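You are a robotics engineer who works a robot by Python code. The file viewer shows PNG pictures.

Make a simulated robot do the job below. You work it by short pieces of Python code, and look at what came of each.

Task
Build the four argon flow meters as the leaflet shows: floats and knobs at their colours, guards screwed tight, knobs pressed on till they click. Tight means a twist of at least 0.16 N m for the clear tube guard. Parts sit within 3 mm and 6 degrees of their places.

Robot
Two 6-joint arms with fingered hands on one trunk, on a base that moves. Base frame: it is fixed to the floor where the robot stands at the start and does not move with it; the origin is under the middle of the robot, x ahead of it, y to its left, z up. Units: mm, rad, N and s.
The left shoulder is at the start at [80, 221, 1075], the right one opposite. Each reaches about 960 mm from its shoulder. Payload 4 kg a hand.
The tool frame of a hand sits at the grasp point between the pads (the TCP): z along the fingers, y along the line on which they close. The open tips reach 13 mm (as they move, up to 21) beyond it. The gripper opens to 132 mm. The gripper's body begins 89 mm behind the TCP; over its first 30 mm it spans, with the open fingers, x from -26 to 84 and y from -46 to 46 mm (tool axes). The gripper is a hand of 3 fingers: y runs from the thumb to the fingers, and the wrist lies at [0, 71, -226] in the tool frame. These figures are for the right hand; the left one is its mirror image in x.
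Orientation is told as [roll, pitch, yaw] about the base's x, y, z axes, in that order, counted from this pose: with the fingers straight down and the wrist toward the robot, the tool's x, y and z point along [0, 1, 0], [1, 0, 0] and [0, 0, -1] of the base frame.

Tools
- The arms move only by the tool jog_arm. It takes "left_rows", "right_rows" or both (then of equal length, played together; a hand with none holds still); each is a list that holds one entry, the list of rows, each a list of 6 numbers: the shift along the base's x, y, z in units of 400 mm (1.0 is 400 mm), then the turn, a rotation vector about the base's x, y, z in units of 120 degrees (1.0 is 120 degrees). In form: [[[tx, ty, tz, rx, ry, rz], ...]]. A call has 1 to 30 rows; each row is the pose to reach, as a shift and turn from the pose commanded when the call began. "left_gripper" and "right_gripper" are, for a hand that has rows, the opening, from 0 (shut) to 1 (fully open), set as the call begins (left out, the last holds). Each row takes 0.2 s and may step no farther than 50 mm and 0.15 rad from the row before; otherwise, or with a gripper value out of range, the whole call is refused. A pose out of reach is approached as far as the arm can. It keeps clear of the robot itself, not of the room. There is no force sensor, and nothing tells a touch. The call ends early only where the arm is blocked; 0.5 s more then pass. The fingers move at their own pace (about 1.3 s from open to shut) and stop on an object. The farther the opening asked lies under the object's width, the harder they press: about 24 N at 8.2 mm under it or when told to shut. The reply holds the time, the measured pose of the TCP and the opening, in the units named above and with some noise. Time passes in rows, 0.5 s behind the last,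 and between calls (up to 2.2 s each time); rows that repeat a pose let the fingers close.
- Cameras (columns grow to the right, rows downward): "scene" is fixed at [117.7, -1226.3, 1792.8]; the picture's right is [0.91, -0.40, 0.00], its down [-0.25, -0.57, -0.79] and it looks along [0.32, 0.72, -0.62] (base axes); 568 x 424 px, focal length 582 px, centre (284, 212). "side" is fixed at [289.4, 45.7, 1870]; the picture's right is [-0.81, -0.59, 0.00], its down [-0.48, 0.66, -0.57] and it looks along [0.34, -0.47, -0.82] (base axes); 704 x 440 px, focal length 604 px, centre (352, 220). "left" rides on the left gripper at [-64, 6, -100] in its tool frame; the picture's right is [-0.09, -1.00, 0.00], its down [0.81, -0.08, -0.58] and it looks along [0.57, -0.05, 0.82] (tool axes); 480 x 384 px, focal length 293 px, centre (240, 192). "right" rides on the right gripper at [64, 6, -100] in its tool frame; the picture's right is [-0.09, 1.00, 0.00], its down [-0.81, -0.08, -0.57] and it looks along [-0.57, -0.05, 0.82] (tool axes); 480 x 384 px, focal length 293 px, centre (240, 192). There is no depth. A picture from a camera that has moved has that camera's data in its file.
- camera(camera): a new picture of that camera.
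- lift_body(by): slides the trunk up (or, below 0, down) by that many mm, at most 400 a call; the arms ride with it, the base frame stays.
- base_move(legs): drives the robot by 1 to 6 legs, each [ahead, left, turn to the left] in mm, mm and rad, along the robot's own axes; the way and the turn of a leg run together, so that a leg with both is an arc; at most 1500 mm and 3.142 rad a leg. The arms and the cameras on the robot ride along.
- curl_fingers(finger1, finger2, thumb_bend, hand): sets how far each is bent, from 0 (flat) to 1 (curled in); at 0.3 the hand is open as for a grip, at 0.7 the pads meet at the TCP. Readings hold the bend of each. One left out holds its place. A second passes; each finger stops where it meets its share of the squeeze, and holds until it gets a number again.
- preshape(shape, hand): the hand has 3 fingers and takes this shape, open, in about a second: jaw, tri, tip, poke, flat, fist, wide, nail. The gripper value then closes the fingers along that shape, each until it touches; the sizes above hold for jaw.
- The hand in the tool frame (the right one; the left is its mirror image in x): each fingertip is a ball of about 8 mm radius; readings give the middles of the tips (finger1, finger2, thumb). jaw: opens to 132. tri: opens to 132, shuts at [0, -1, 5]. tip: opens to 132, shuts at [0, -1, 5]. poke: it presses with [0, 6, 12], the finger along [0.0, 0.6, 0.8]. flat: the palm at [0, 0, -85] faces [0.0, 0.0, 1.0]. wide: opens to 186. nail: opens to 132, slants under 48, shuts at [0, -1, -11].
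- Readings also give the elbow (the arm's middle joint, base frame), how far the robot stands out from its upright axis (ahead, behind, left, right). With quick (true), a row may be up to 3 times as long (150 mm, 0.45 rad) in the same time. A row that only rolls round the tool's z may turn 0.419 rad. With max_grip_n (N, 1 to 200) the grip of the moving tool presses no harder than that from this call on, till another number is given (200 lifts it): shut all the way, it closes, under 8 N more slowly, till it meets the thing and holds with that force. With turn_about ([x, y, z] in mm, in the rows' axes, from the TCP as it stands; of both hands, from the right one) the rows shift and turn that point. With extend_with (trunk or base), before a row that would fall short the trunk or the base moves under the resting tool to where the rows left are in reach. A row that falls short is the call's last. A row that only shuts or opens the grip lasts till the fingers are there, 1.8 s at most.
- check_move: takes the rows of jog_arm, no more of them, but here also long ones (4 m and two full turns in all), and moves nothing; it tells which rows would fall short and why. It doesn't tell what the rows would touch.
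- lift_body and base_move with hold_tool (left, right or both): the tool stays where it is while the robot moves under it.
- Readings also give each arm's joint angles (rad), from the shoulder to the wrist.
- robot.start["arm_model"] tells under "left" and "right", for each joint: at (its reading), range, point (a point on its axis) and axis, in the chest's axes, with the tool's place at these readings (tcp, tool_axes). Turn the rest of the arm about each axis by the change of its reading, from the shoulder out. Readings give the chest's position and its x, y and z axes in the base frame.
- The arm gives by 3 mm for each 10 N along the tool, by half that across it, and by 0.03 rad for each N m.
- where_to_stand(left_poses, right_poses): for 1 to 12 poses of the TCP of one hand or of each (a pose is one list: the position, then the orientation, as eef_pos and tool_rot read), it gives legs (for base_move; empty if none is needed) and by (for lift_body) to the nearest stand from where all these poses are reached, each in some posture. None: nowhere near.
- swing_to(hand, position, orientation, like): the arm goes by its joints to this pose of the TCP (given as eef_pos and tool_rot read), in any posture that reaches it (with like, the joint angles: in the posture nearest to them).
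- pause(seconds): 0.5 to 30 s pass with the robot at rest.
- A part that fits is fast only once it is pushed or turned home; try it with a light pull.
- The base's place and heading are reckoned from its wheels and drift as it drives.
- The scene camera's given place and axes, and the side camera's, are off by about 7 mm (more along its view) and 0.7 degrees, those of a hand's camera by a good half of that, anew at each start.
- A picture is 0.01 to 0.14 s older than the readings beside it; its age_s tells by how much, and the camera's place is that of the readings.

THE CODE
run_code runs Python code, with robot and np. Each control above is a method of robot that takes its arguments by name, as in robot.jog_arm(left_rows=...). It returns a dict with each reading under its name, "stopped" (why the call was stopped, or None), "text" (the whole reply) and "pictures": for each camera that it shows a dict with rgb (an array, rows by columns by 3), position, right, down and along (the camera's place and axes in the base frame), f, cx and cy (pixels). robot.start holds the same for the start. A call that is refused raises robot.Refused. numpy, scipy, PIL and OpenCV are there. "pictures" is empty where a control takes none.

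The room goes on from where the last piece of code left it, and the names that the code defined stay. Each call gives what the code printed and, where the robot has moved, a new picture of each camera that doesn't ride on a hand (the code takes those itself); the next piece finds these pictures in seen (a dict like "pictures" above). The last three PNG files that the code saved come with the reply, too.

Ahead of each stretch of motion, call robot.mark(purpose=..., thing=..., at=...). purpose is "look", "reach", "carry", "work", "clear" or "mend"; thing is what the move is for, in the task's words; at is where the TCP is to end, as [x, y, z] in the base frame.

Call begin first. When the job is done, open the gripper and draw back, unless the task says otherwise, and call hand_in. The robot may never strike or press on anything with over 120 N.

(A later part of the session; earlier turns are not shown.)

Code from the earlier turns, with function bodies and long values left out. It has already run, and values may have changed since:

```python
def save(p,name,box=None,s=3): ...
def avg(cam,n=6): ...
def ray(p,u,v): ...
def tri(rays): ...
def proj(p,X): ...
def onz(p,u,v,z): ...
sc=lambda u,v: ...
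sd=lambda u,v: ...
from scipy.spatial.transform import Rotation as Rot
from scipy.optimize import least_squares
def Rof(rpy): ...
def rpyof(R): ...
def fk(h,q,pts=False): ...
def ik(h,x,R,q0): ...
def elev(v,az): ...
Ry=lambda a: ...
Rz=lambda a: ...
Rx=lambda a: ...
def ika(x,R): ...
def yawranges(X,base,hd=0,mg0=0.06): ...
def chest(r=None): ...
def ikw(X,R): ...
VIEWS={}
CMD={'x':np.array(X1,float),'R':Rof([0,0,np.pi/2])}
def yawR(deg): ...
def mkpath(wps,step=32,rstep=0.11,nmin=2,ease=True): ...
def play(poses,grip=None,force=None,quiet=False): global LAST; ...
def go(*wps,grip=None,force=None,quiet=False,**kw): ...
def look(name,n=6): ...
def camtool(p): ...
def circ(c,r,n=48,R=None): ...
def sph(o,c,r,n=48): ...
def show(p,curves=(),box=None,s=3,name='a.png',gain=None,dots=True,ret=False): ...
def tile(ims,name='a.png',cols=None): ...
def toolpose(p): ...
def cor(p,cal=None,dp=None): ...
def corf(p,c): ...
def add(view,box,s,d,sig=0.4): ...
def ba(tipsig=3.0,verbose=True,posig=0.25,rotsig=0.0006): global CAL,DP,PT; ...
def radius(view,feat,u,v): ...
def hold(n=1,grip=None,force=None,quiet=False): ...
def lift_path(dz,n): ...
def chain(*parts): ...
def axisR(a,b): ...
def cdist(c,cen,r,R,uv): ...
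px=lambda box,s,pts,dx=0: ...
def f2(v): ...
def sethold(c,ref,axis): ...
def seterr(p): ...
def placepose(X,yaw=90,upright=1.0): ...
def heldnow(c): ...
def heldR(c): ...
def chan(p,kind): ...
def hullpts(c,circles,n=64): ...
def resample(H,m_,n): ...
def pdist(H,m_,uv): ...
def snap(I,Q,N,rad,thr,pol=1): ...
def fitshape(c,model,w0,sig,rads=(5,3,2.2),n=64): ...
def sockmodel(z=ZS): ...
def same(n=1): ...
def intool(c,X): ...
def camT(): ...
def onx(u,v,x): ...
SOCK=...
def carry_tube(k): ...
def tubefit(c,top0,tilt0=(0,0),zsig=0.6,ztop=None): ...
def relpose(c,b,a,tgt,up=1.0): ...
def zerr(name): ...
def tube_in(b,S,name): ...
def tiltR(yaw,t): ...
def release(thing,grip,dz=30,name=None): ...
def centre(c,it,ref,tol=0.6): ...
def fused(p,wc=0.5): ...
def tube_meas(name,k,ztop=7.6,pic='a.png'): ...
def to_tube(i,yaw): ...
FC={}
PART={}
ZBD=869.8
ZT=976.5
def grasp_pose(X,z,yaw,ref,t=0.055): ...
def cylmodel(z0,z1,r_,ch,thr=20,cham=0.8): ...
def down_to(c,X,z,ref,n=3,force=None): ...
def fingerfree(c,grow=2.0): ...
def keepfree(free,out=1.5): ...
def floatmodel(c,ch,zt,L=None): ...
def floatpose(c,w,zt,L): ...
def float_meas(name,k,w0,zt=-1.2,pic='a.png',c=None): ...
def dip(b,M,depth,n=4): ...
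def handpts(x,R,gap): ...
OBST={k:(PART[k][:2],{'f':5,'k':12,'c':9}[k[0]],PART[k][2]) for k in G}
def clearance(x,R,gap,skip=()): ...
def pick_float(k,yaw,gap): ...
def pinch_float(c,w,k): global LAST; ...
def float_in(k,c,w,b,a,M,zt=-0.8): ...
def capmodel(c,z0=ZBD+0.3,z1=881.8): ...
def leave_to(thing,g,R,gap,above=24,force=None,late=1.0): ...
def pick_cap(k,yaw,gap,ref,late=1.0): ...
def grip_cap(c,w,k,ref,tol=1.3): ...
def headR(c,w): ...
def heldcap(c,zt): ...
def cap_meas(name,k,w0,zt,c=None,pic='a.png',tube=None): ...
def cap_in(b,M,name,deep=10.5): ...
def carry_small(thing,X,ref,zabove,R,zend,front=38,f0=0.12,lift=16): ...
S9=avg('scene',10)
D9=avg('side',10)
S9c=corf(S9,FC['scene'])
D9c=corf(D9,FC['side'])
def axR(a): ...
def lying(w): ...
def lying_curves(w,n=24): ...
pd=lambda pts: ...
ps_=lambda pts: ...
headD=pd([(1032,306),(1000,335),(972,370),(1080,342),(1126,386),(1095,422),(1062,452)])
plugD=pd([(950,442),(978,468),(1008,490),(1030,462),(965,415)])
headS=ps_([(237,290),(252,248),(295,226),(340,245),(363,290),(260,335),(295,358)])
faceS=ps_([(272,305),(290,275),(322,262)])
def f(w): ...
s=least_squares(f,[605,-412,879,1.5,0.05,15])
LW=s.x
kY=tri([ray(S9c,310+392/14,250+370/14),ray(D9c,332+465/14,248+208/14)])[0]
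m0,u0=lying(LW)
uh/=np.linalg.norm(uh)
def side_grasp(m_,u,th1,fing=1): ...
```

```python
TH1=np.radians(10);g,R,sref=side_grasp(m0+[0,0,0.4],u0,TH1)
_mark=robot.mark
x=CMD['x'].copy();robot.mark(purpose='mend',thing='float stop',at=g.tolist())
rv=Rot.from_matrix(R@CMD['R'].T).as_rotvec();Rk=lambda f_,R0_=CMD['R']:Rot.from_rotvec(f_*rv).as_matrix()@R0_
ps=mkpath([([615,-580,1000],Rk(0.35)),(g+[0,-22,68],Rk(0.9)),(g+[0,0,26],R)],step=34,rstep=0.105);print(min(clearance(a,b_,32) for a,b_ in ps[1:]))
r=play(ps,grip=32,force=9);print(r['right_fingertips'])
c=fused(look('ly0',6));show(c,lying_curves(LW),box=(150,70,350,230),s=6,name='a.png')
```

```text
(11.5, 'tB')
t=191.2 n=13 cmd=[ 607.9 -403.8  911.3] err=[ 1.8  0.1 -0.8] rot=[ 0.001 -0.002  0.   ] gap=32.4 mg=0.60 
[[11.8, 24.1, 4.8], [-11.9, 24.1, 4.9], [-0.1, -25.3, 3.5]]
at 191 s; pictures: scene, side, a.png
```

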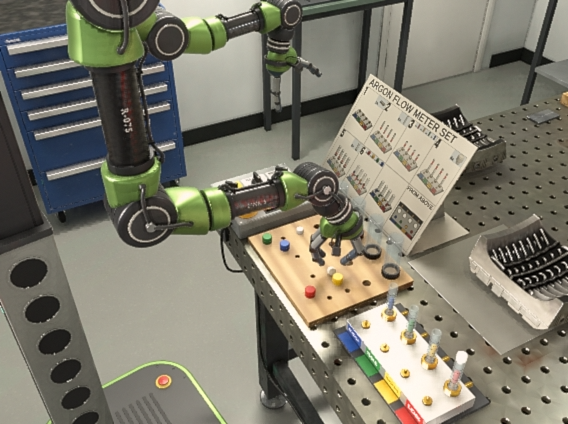

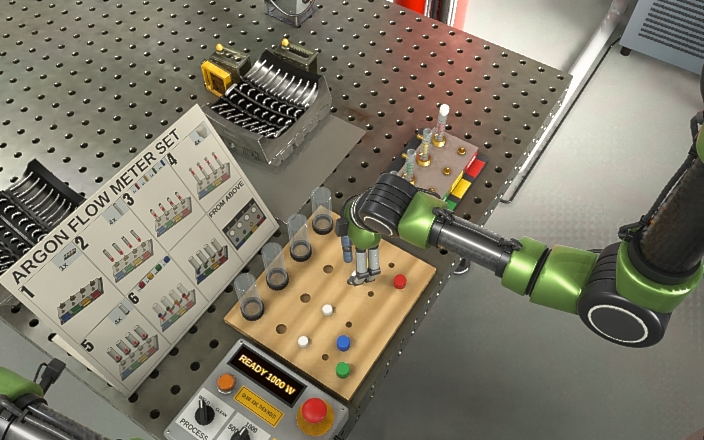

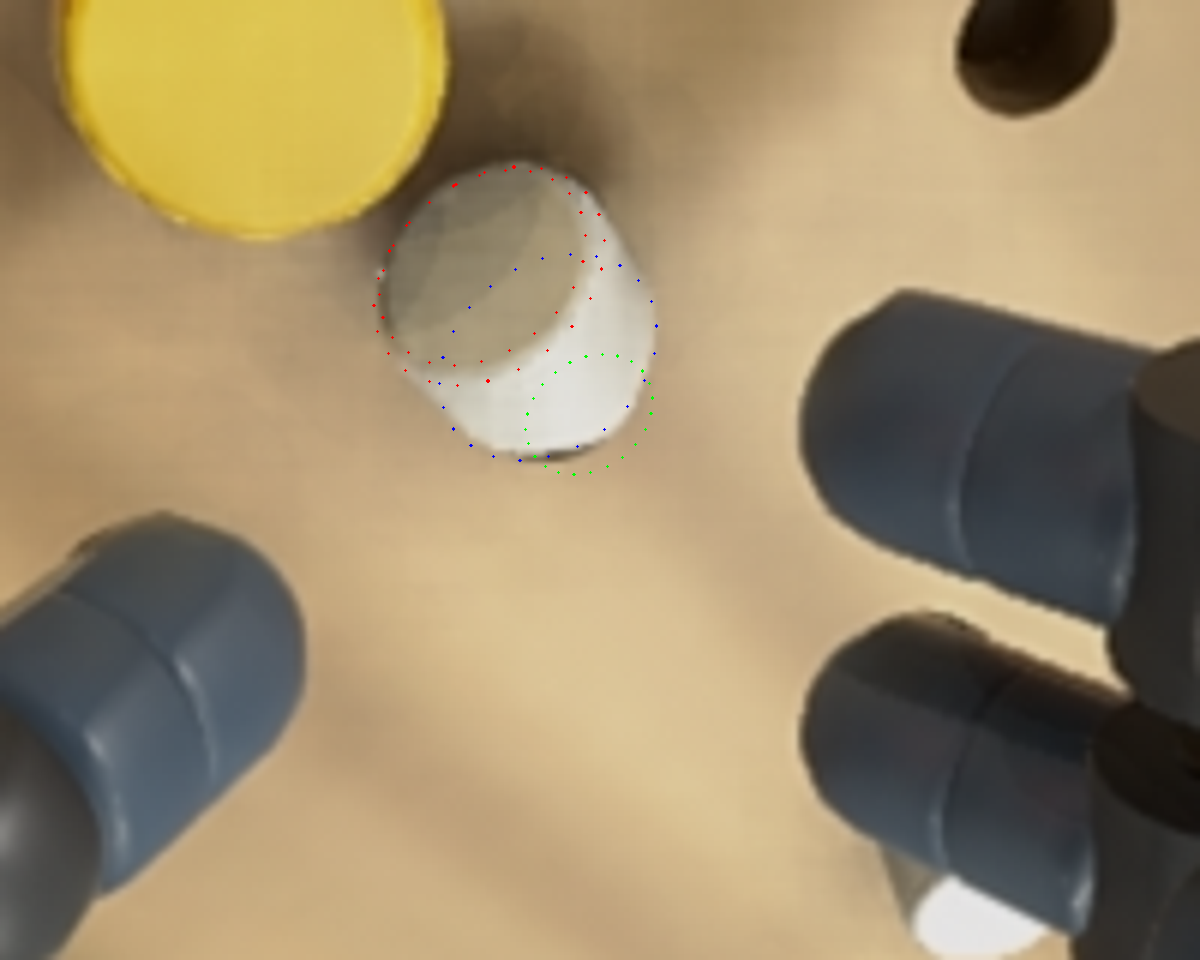

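```python
ph=lambda pts,box=(150,70),s=6:np.array([(box[0]+u/s,box[1]+v/s) for u,v in pts])
hH=ph([(375,290),(430,200),(515,160),(590,190),(655,330),(625,415),(540,455),(470,440),(410,375)]);fH=ph([(480,368),(575,290),(583,230),(410,355)])
def f3(w):
    m_,u=lying(w);R=axR(u);m2=m_+np.r_[w[6:8],0];hd=[(m2-6*u,8,R),(m2-5*u,9,R),(m2+6*u,9,R)]
    return np.r_[f(w),pdist(*hullpts(c,hd),hH)*0.7,pdist(*hullpts(c,hd[:1]),fH)*0.7,w[6:8]*0.4]
s=least_squares(f3,np.r_[LW,0,0]);w=s.x;print(w.round(2),np.abs(s.fun).mean().round(2));LW2=w[:6].copy();LW2[:2]+=w[6:8]
m1,u1=lying(LW2)
g,R,sref=side_grasp(m1,u1,TH1);d=m1+[0,0,0.3]-(c['tx']+c['tR']@sref);print(d.round(1),Rot.from_matrix(R@CMD['R'].T).as_rotvec().round(3))
x=CMD['x'].copy();r=play([(x+np.r_[d[:2]*min(1,2*a),d[2]*a],R) for a in(0.4,0.78,1)],grip=38)
c=fused(look('ly1',6));print(intool(c,m1).round(1),r['right_fingertips']);show(c,lying_curves(LW2),box=(150,70,350,230),s=6,name='a.png')
```

```text
[ 6.0440e+02 -4.0784e+02  8.7995e+02  1.4400e+00  3.7000e-01  1.5110e+01
 -2.7000e-01 -8.0000e-02] 0.17
[ -1.   -0.1 -25.7] [-0.    -0.     0.013]
t=192.9 n=3 cmd=[ 606.9 -403.8  885.6] err=[-0.5  1.4  0.3] rot=[-0.003 -0.003 -0.003] gap=38.3 mg=0.60 
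[ 6.3 -1.   4.7] [[12.0, 26.7, 4.8], [-11.8, 26.5, 5.3], [-0.1, -28.2, 3.9]]
at 193 s; pictures: scene, side, a.png
```

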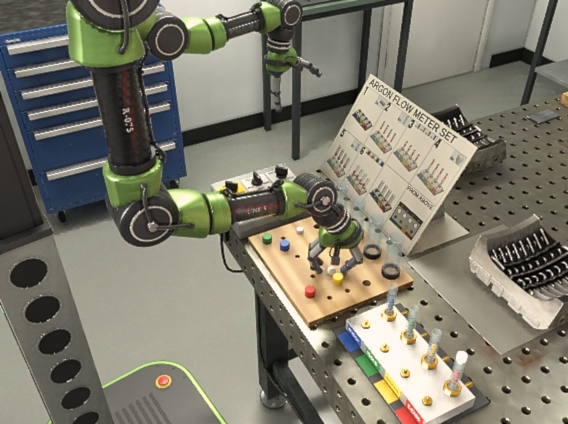

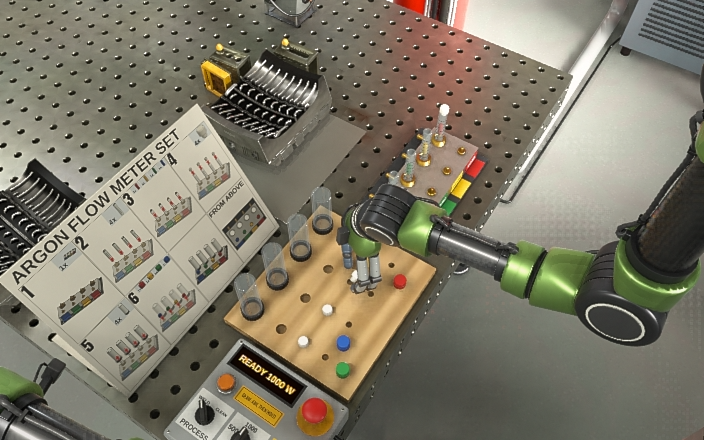

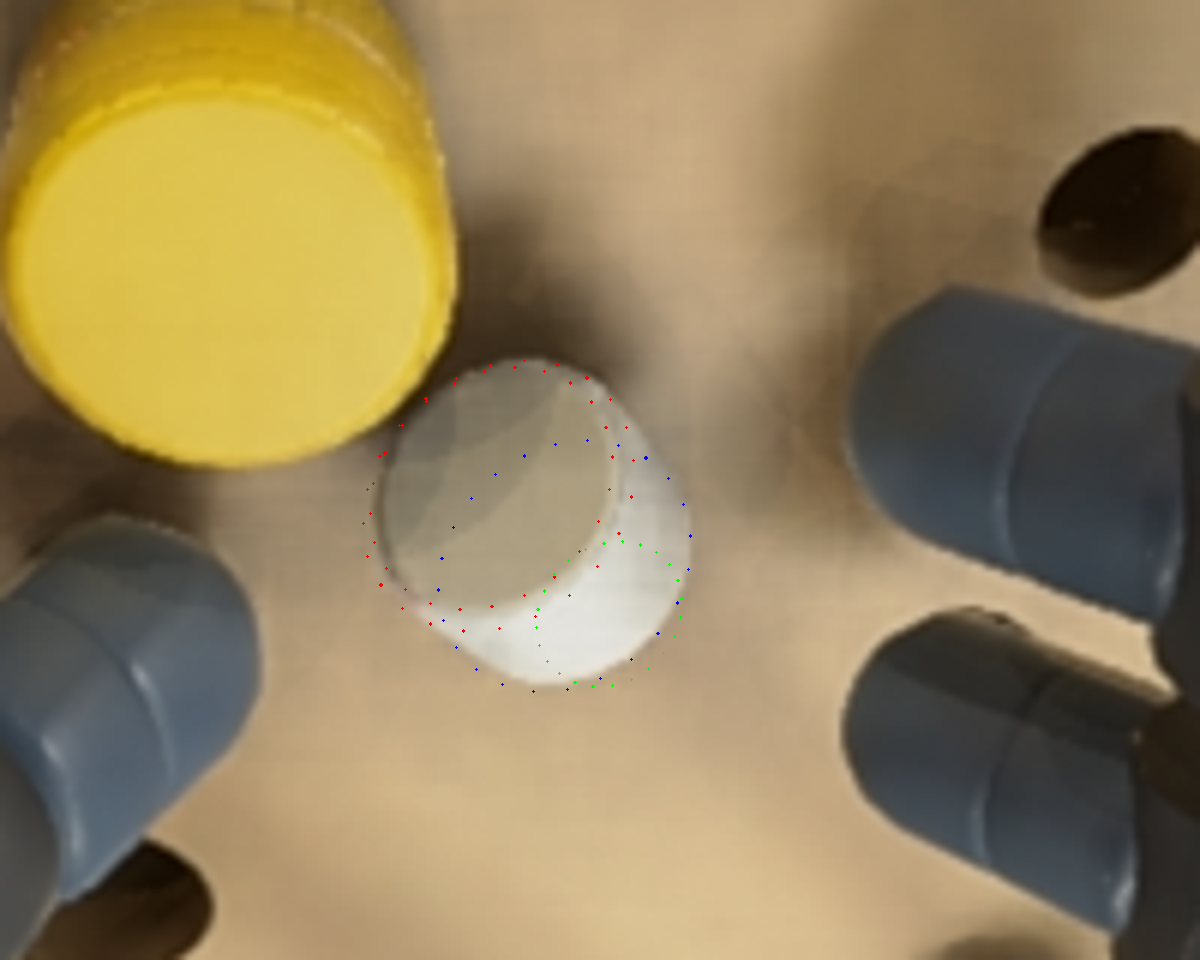

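```python
r=robot.curl_fingers(finger1=0.682,thumb_bend=0.678,hand='right');LAST=r;print(r['right_fingertips'],r['right_bend'],r['stopped'])
c=fused(look('ly2',6));show(c,lying_curves(LW2),box=(150,70,350,230),s=6,name='a.png')
```

```text
[[12.6, 14.0, 5.3], [-11.8, 26.5, 5.3], [-0.6, -25.0, 5.8]] [0.66, 0.59, 0.62] None
at 194 s; pictures: scene, side, a.png
```

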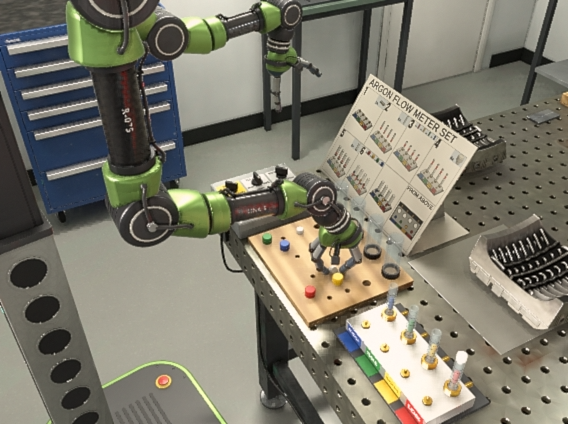

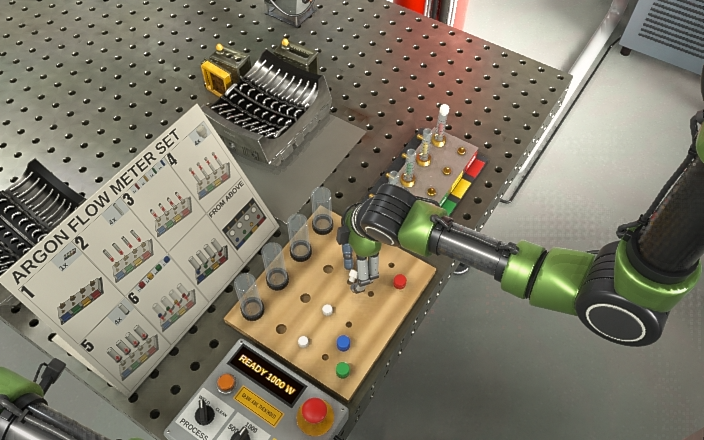

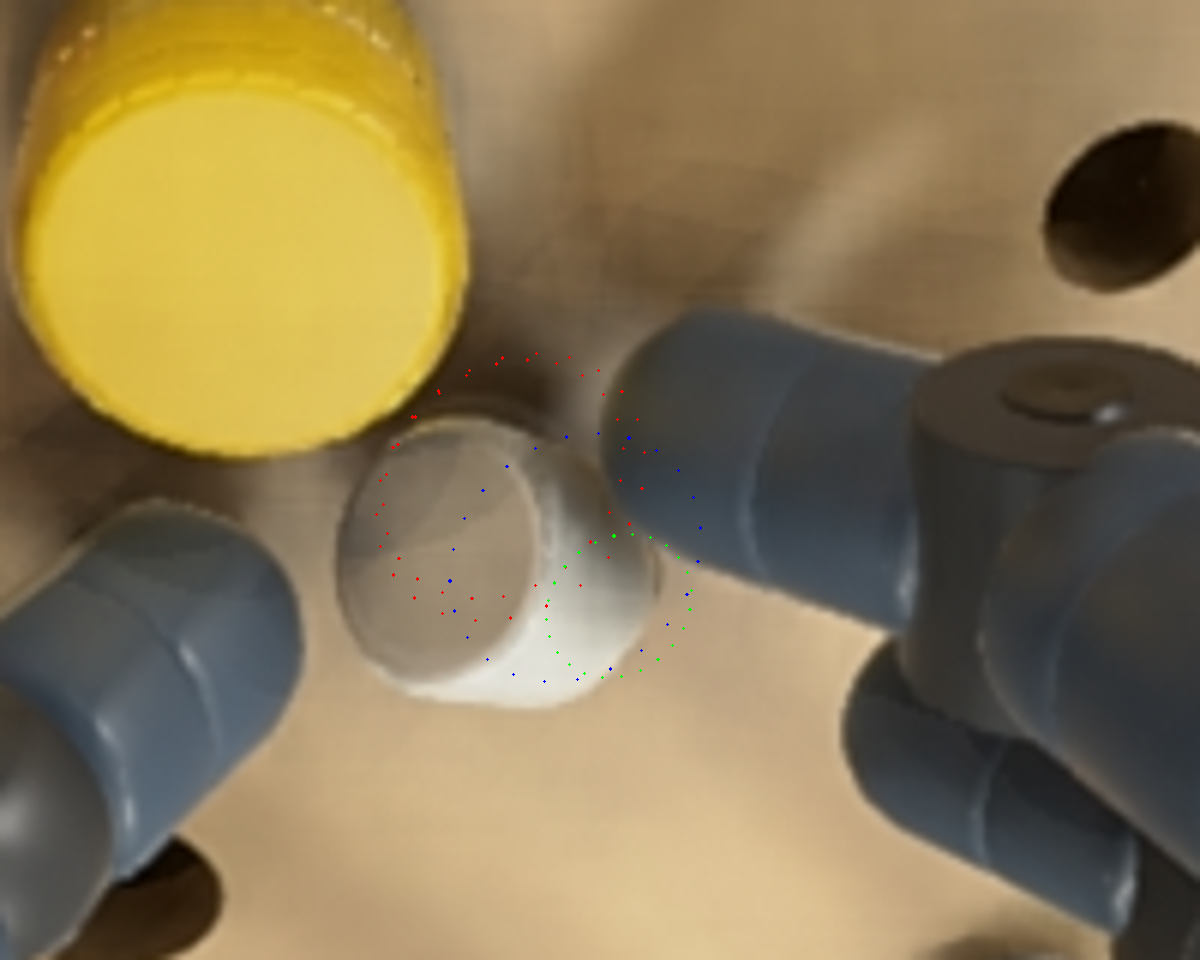

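```python
S10=corf(avg('scene',8),FC['scene']);D10=corf(avg('side',8),FC['side'])
hH=ph([(335,570),(360,480),(410,430),(465,416),(540,440),(657,580),(630,650),(580,695),(530,707),(430,698),(365,660)]);fH=ph([(537,540),(520,615),(470,665),(420,680),(515,465),(342,570)])
def f4(w):
    m_,u=lying(w);R=axR(u);hd=[(m_-6*u,8,R),(m_-5*u,9,R),(m_+6*u,9,R)]
    return np.r_[pdist(*hullpts(c,hd),hH),pdist(*hullpts(c,hd[:1]),fH),(w[2]-(ZBD+9*np.cos(w[4])+6*np.sin(w[4])-0.4))*3]
s=least_squares(f4,[607,-405,880,1.1,0.37]);LW3=s.x;print(LW3.round(2),np.abs(s.fun).mean().round(2))
tile([show(c,lying_curves(LW3),box=(190,120,290,200),s=6,ret=True),show(S10,lying_curves(LW3),box=(315,253,350,288),s=14,ret=True),show(D10,lying_curves(LW3),box=(338,258,373,293),s=14,ret=True)],'a.png')
def side_grasp(m_,u,th1,tilt=-0.03):
    uh=np.r_[u[:2],0];uh/=np.linalg.norm(uh);z=uh*np.sin(th1)+np.array([0,0,-np.cos(th1)]);xp=-uh*np.cos(th1)+np.array([0,0,-np.sin(th1)]);L=np.cross(z,xp)
    al=np.radians(-22.);R=np.c_[np.cos(al)*xp-np.sin(al)*L,np.sin(al)*xp+np.cos(al)*L,z]
    R=R@Rot.from_rotvec([-tilt,0,0]).as_matrix();ref=np.array([6.,0.,5.6])
    return m_-R@ref,R,ref
m1,u1=lying(LW3);g,R,sref=side_grasp(m1,u1,TH1);print(g.round(1),ikw(g,R)[1],clearance(g,R,26),[(g+R@t).round(1) for t in([0,-21,7],[0,-16,5.7],[12,16,6])],np.degrees(Rot.from_matrix(R@CMD['R'].T).as_rotvec()).round(1))
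```

```text
[ 6.0869e+02 -4.0674e+02  8.8004e+02  1.7900e+00  4.9000e-01] 0.32
[ 609.8 -401.8  886.5] 0.11523143507693145 (11.5, 'kY') [array([ 630.4, -404.2,  878.9]), array([ 625.5, -403.6,  880.3]), array([ 591.9, -409.8,  879.2])] [-1.5 -4.1 19.4]
at 194 s; pictures: a.png
```

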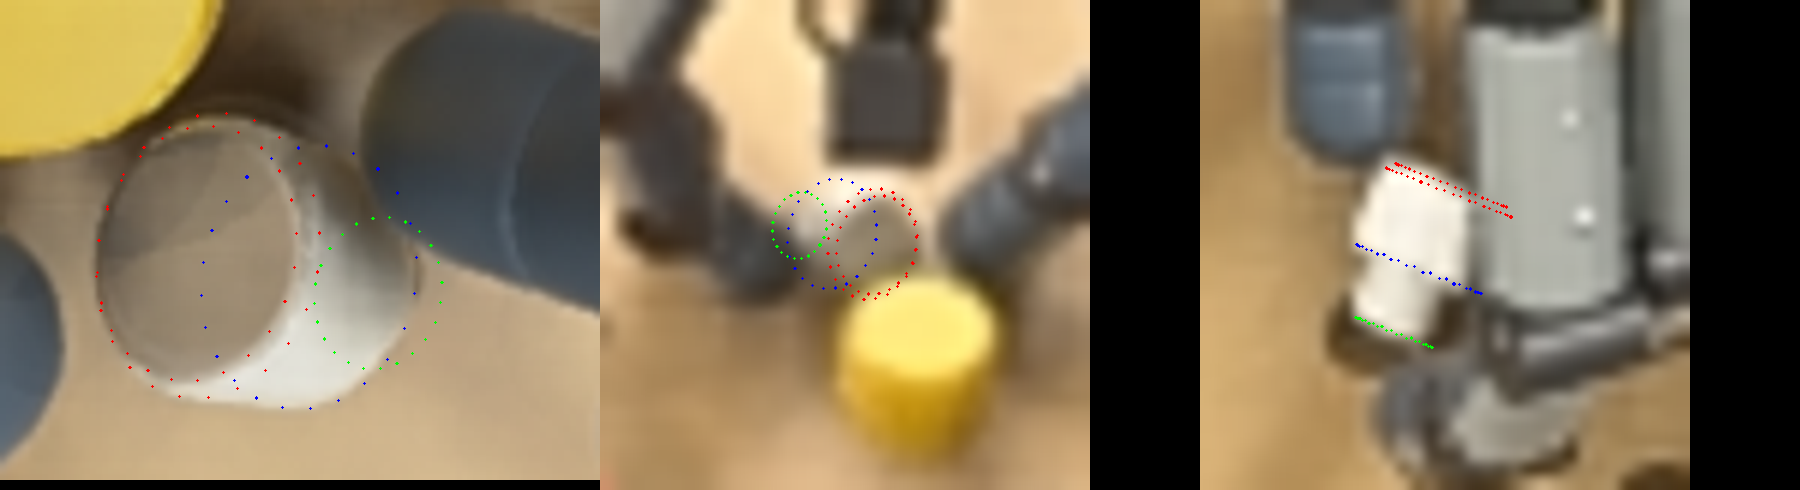

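```python
g,R,sref=side_grasp(m1+[0,0,0.4],u1,0.0,tilt=-0.015);print(g.round(1),ikw(g,R)[1],[(g+R@t).round(1) for t in([0,-21,7],[0,-16,5.7],[12,16,6])])
d=g-c['tx'];x=CMD['x']+d
ps=same()+mkpath([(x,R)],rstep=0.12);r=play(ps,grip=28);print(r['right_fingertips'])
c=fused(look('ly3',6));print(intool(c,m1).round(1));show(c,lying_curves(LW3),box=(150,70,350,230),s=6,name='a.png')
```

```text
[ 609.6 -400.8  886. ] 0.3346868906083902 [array([ 630.4, -404.4,  879.4]), array([ 625.5, -403.5,  880.6]), array([ 591.9, -410. ,  879.8])]
t=196.2 n=5 cmd=[ 609.4 -401.   884.8] err=[0.2 0.9 0.7] rot=[-0.001  0.002  0.004] gap=27.2 mg=0.34 
[[12.3, 22.2, 6.3], [-11.8, 22.1, 5.4], [0.1, -22.8, 3.9]]
[ 6.2 -0.3  4.9]
at 196 s; pictures: scene, side, a.png
```

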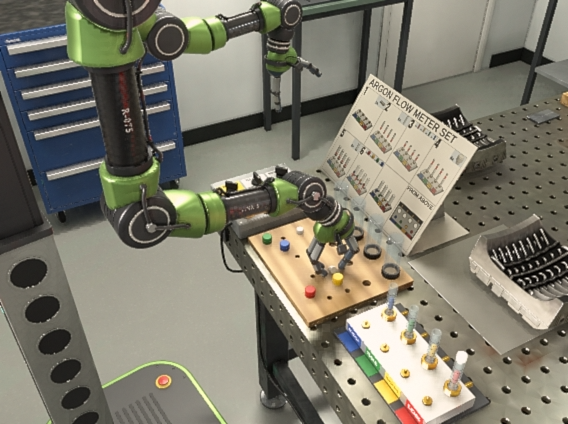

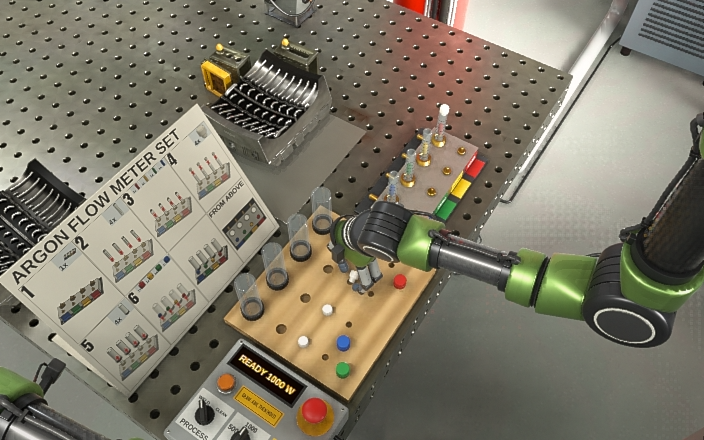

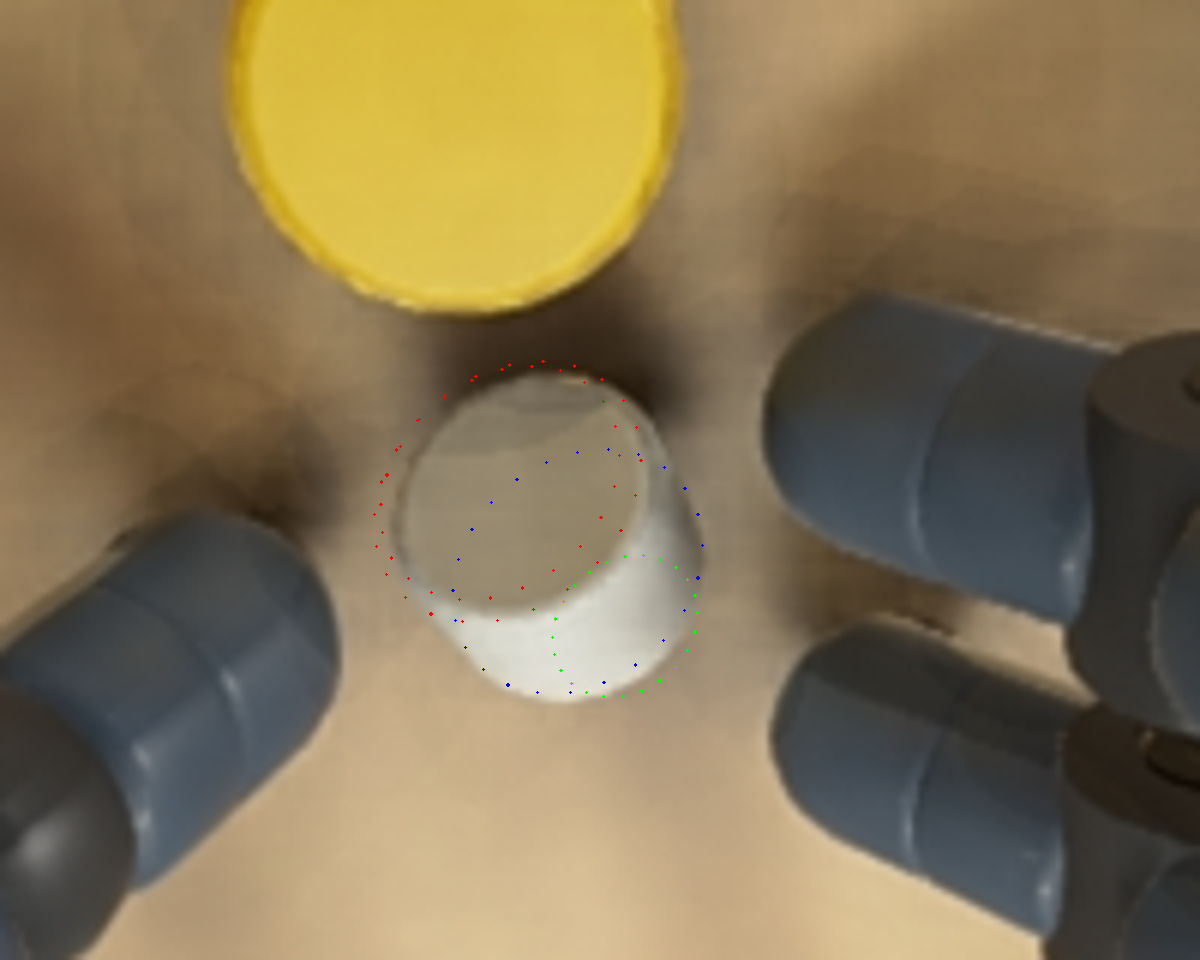

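```python
hH=ph([(394,520),(420,440),(480,390),(560,371),(630,398),(668,455),(702,560),(680,640),(620,688),(560,702),(490,675),(420,600)]);fH=ph([(648,490),(622,555),(560,605),(500,616),(450,603),(402,520)])
s=least_squares(f4,LW3);LW4=s.x;print(LW4.round(2),np.abs(s.fun).mean().round(2));m1,u1=lying(LW4);it=intool(c,m1);print(it.round(1),(c['tR'].T@u1).round(2))
d=c['tR']@np.r_[it[0]-6,it[1]-0.3,0];d[2]=886.3-CMD['x'][2]
r=play([(CMD['x']+d,CMD['R'])])
r=robot.curl_fingers(finger1=0.684,thumb_bend=0.678,hand='right');LAST=r;print(r['right_fingertips'],r['right_bend'],r['stopped'])
c=fused(look('ly4',6));show(c,lying_curves(LW4),box=(150,70,350,230),s=6,name='a.png')
```

```text
[ 6.0806e+02 -4.0589e+02  8.8011e+02  1.6500e+00  5.8000e-01] 0.27
[5.4 0.5 4.8] [-0.81  0.21  0.54]
t=196.6 n=1 cmd=[ 609.3 -400.4  886.3] err=[-1.  -1.  -0.1] rot=[0.    0.002 0.004] gap=27.2 mg=0.34 
[[12.3, 14.4, 5.7], [-11.8, 22.1, 5.4], [-0.2, -13.9, 3.8]] [0.66, 0.62, 0.67] None
at 198 s; pictures: scene, side, a.png
```

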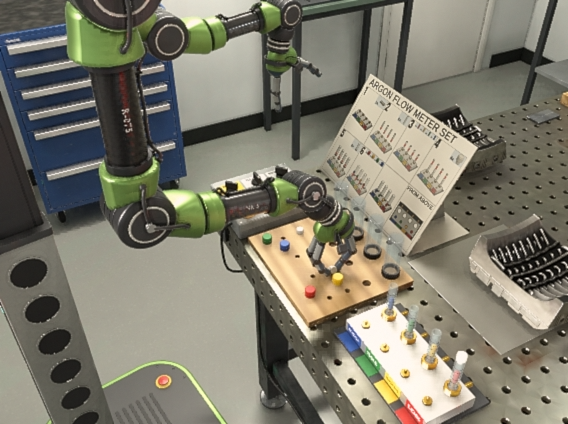

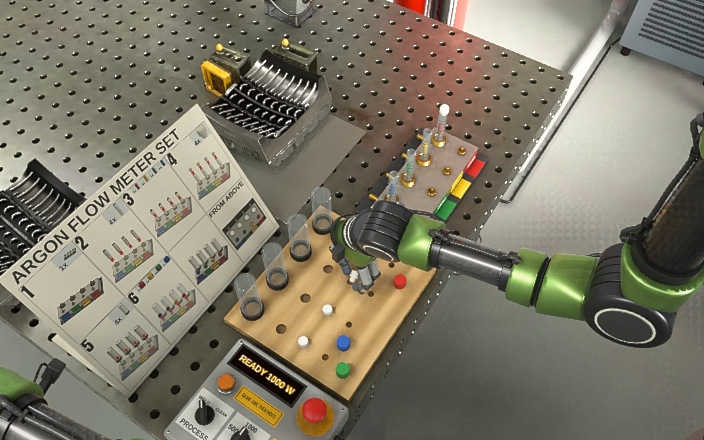

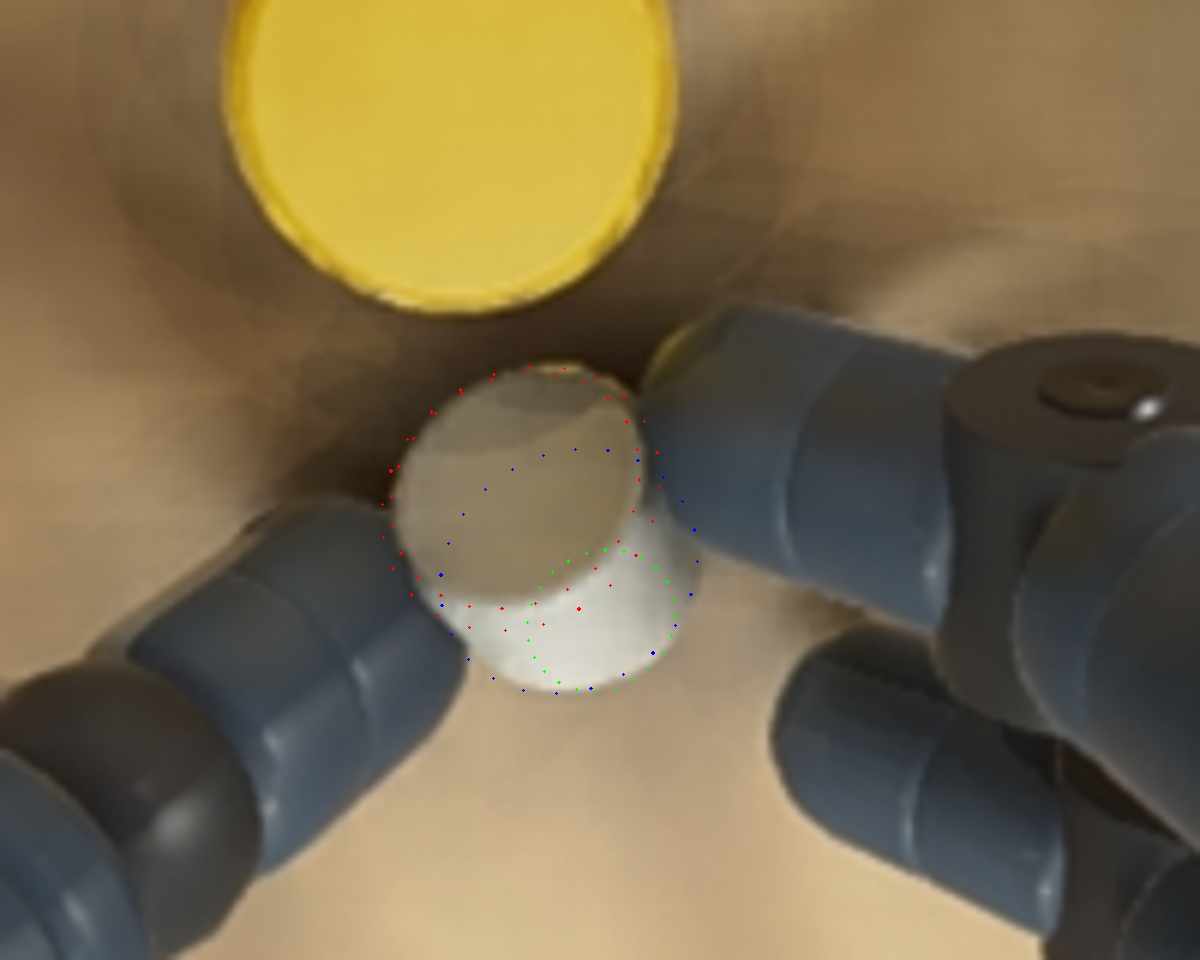

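```python
r=play(lift_path(20,3));print(r['right_fingertips'])
c=fused(look('ly5',6));tile([show(VIEWS['ly4'],box=(200,115,280,200),s=9,ret=True),show(c,box=(200,115,280,200),s=9,ret=True)],'a.png')
```

```text
t=199.1 n=3 cmd=[ 609.3 -400.4  906.3] err=[ 0.5 -0.4  0.2] rot=[0.    0.002 0.002] gap=15.5 mg=0.31 
[[11.8, 15.2, 5.6], [-11.8, 22.1, 5.4], [-0.6, -12.4, 4.0]]
at 199 s; pictures: scene, side, a.png
```

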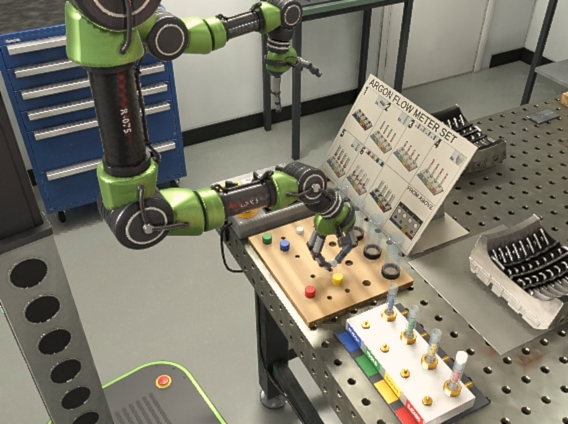

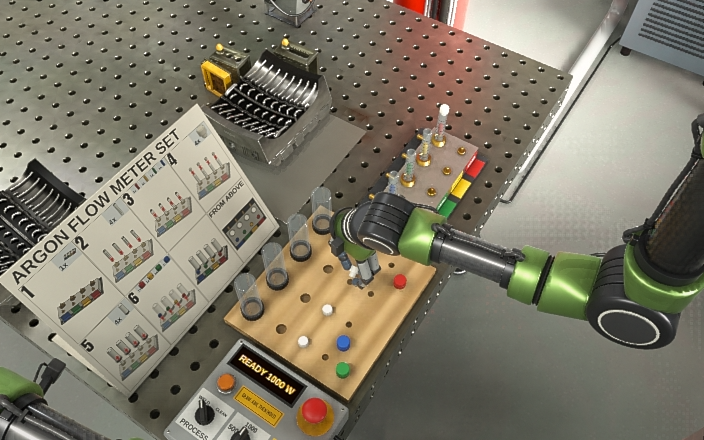

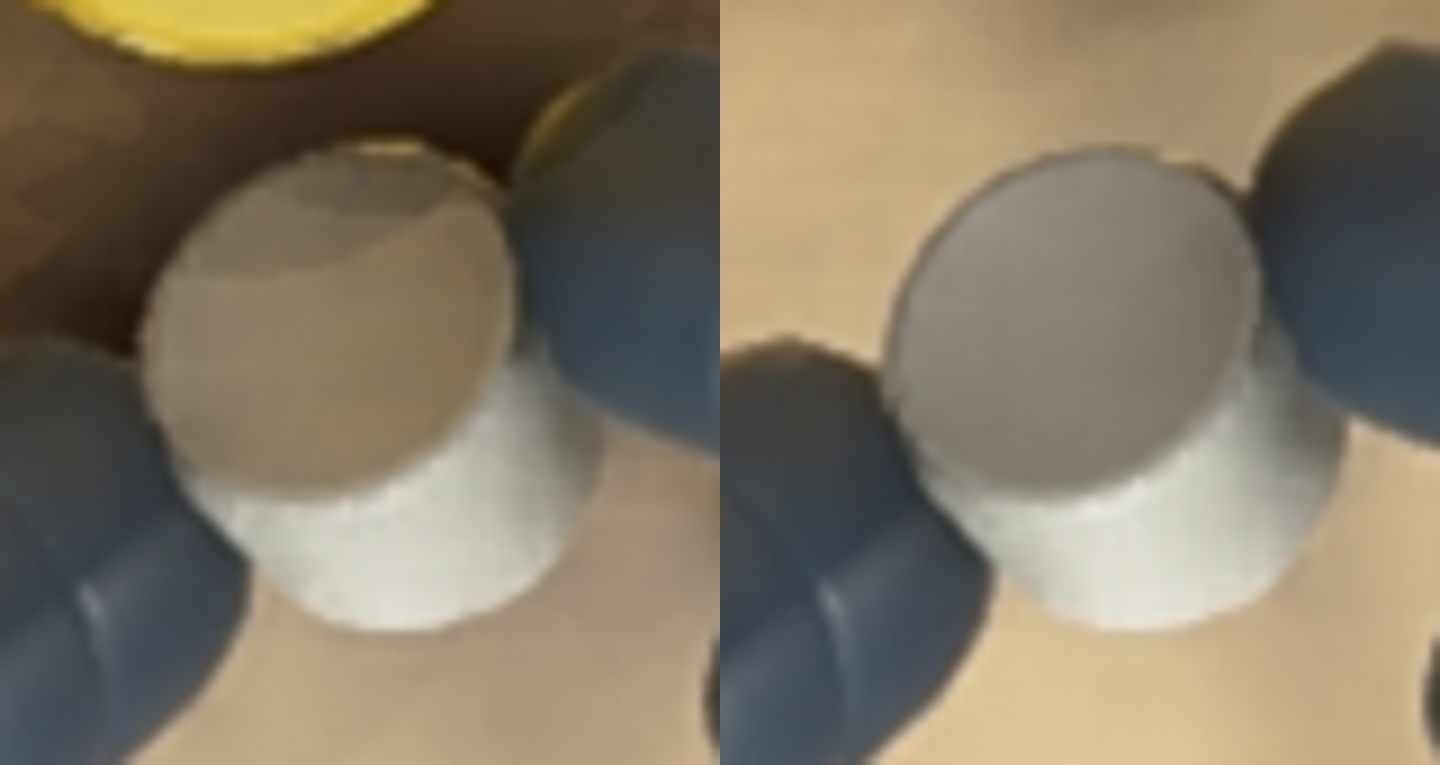

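```python
CT=camT()
def toolcap(w):
    u=np.array([-np.cos(w[4])*np.cos(w[3]),np.cos(w[4])*np.sin(w[3]),np.sin(w[4])]);return np.array(w[:3]),u
def fit_toolcap(hH,fH,w0,z0):
    def f5(w):
        m_,u=toolcap(w);R=axR(u);hd=[(m_-6*u,8,R),(m_-5*u,9,R),(m_+6*u,9,R)]
        return np.r_[pdist(*hullpts(CT,hd),hH),pdist(*hullpts(CT,hd[:1]),fH),(w[2]-z0)*0.8]
    s=least_squares(f5,w0);print(s.x.round(3),np.abs(s.fun).mean().round(2));return s.x
pp_=lambda pts:ph([(u-720,v) for u,v in pts],(200,115),9)
TW=fit_toolcap(pp_([(884,370),(915,260),(985,185),(1095,143),(1200,162),(1346,440),(1315,530),(1250,600),(1150,632),(1050,605),(950,520)]),pp_([(1050,500),(1140,475),(1215,405),(1255,290),(895,370),(990,195),(1100,155),(950,478)]),[6,1,5.6,0.3,0.55],5.7)
mt,ut=toolcap(TW);print(mt.round(1),ut.round(3))
u_w=CMD['R']@ut;ax=np.cross(u_w,[0,0,-1]);Ru=Rot.from_rotvec(ax/np.linalg.norm(ax)*np.arccos(-u_w[2])).as_matrix()@CMD['R']
for dy in(-10,0,10,15,20):
    Rp=Rz(np.radians(dy))@Ru;x=np.r_[SOCK['Y'][:2],ZT+6]-Rp@mt;q,mg=ikw(x,Rp)
    print(dy,'heading',round(np.degrees(np.arctan2(Rp[1,2],Rp[0,2]))),q.round(2),round(mg,2),clearance(x,Rp,28,['tY']),clearance(x,Rp,28))
```

```text
[4.881 1.361 6.744 0.318 0.548] 0.32
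[4.9 1.4 6.7] [-0.811  0.267  0.521]
-10 heading -91 [ 0.38  0.04  0.    1.27 -1.52 -0.72 -2.41] 0.59 (13.7, 'tG') (2.2, 'tY')
0 heading -81 [ 0.44 -0.05  0.    1.37 -1.56 -0.49 -2.44] 0.56 (24.0, 'tG') (2.2, 'tY')
10 heading -71 [ 0.52 -0.12  0.    1.44 -1.64 -0.24 -2.42] 0.58 (33.5, 'tG') (2.2, 'tY')
15 heading -66 [ 0.57 -0.15  0.    1.46 -1.8  -0.11 -2.3 ] 0.71 (33.0, 'tG') (2.2, 'tY')
20 heading -61 [ 0.63 -0.17  0.    1.48  2.17 -0.05 -0.02] 0.69 (30.1, 'tG') (2.2, 'tY')
at 199 s; pictures: none, as the robot has not moved
```

```python
Rp=Ru;t=np.r_[SOCK['Y'][:2],ZT+15+10]-Rp@mt;x=CMD['x'].copy()
rv=Rot.from_matrix(Rp@CMD['R'].T).as_rotvec();Rk=lambda f_,R0_=CMD['R']:Rot.from_rotvec(f_*rv).as_matrix()@R0_
ps=mkpath([(x+[0,-10,40],Rk(0.1)),([605,-540,1018],Rk(0.65)),(t+[-22,45,22],Rk(0.97)),(t+[-2,5,12],Rp),(t,Rp)],step=30,rstep=0.1)
print(len(ps),[(clearance(a,b_,28)[0],round(float(ikw(a,b_)[1]),2)) for a,b_ in ps])
robot.mark(purpose='mend',thing='float stop',at=(t-[0,0,19]).tolist())
assert min(clearance(a,b_,28)[0] for a,b_ in ps[1:])>2
r=play(ps);print(r['right_fingertips'])
c=fused(look('ly6',6))
top,Rt,sc_=tubefit(c,np.r_[SOCK['Y'][:2],ZT],(0,0),ztop=ZT,zsig=0.2);print(top.round(1),sc_,Rt[:,2].round(3))
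def capcurves(c,mt,ut,n=24):
    m_=c['tx']+c['tR']@mt;u=c['tR']@ut;R=axR(u);return [(circ(m_-6*u,8,n,R),'lime'),(circ(m_+6*u,9,n,R),'blue'),(circ(m_+15*u,5,n,R),'cyan')]
show(c,capcurves(c,mt,ut)+[(circ(top,9,24),'red'),(circ(top-Rt[:,2]*20,9,24),'red')],box=(180,100,330,260),s=7,name='a.png',gain=1)
print('tip-mouth',(c['tx']+c['tR']@(mt+15*ut)-top).round(2),(c['tR']@ut).round(3))
S11=corf(avg('scene',8),FC['scene']);show(S11,capcurves(c,mt,ut,12)+[(circ(top,9,12),'red')],box=(420,308,460,352),s=16,name='b.png')
```

```text
15 [(26.7, 0.32), (38.0, 0.32), (45.4, 0.32), (57.4, 0.31), (62.6, 0.28), (72.5, 0.25), (60.3, 0.23), (44.5, 0.22), (38.6, 0.23), (43.2, 0.26), (38.3, 0.29), (31.3, 0.31), (32.6, 0.33), (16.4, 0.36), (4.1, 0.44)]
t=203.4 n=15 cmd=[ 653.7 -704.1 1001.4] err=[ 1.2  0.8 -0.3] rot=[ 0.003 -0.001 -0.005] gap=15.6 mg=0.22 
[[11.8, 15.2, 5.6], [-11.8, 22.1, 5.4], [-0.6, -12.4, 4.0]]
[ 652.2 -712.1  976.5] -1539.2114253589943 [ 0.002 -0.002  1.   ]
tip-mouth [0.07 0.04 9.69] [ 0.002  0.003 -1.   ]
at 203 s; pictures: scene, side, a.png, b.png
```

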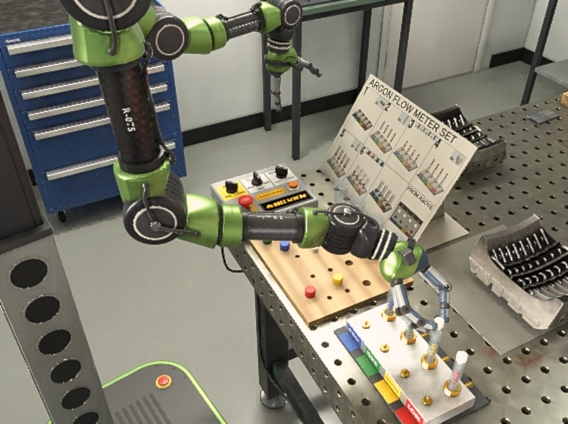

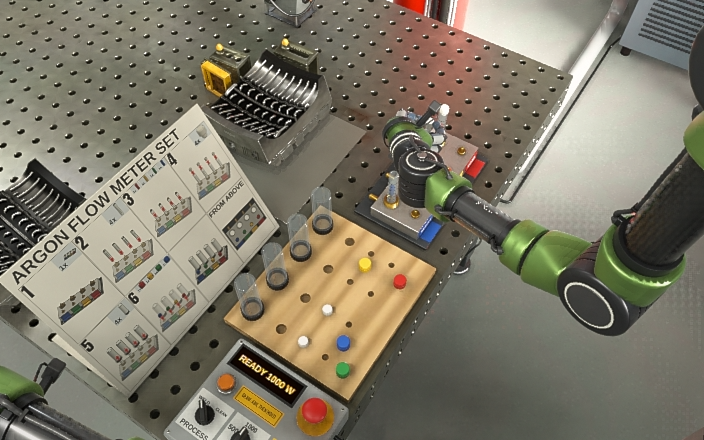

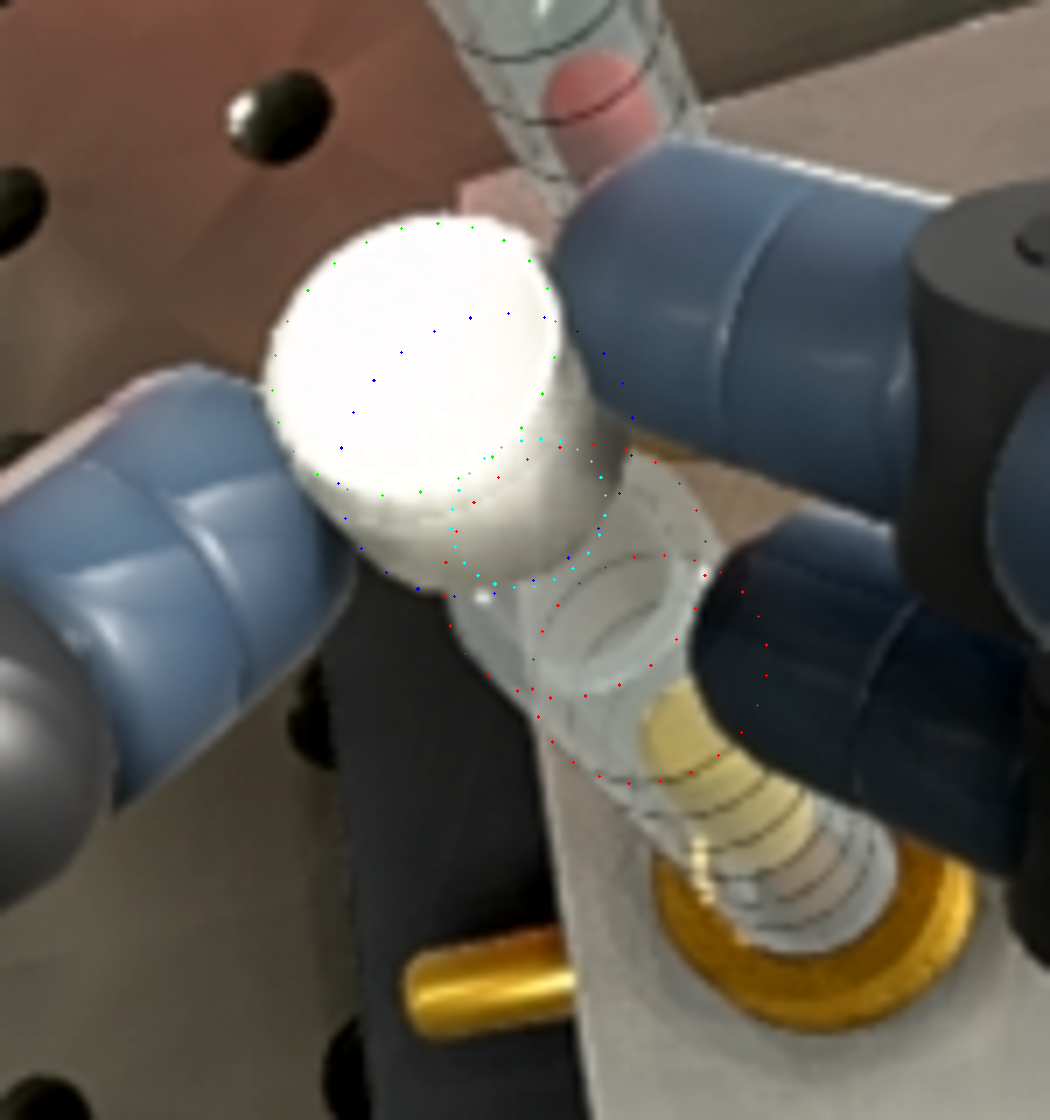

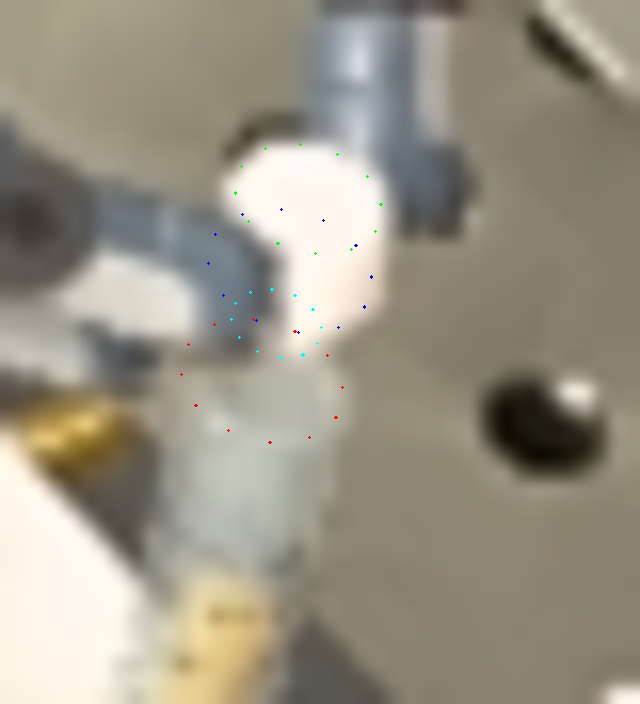

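```python
r=play([(CMD['x']+[-0.3,0,dz],CMD['R']) for dz in(-4.5,-7.7)])
c=fused(look('ly7',4));top,Rt,sc_=tubefit(c,top,(0,0),ztop=ZT,zsig=0.2);b=c['tx']+c['tR']@(mt+15*ut)+[0.3,0,0];print(sc_,(b-top).round(2))
show(c,capcurves(c,mt,ut)+[(circ(top,9,24),'red'),(circ(top-Rt[:,2]*20,9,24),'red')],box=(180,100,330,260),s=5,name='a.png',gain=1)
assert np.linalg.norm((b-top)[:2])<1.6
cap_in(b,top,'ly8')
S11=avg('scene',6);show(S11,box=(415,305,465,360),s=12,name='c.png')
```

```text
t=204.3 n=2 cmd=[ 653.4 -704.1  993.7] err=[ 1.5  0.3 -0. ] rot=[ 0.004 -0.002 -0.005] gap=15.6 mg=0.46 
-1328.684304678211 [ 0.96 -0.07  2.22]
t=205.4 n=4 cmd=[ 652.5 -704.   987. ] err=[2.  0.3 1.8] rot=[ 0.003 -0.004 -0.005] gap=15.6 mg=0.49 
zerr 1.66 [[0.0, 0.0, 0.0], [0.0, 0.0, 0.0], [0.0, 0.0, 0.0]]
at 205 s; pictures: scene, side, a.png, b.png, c.png
```

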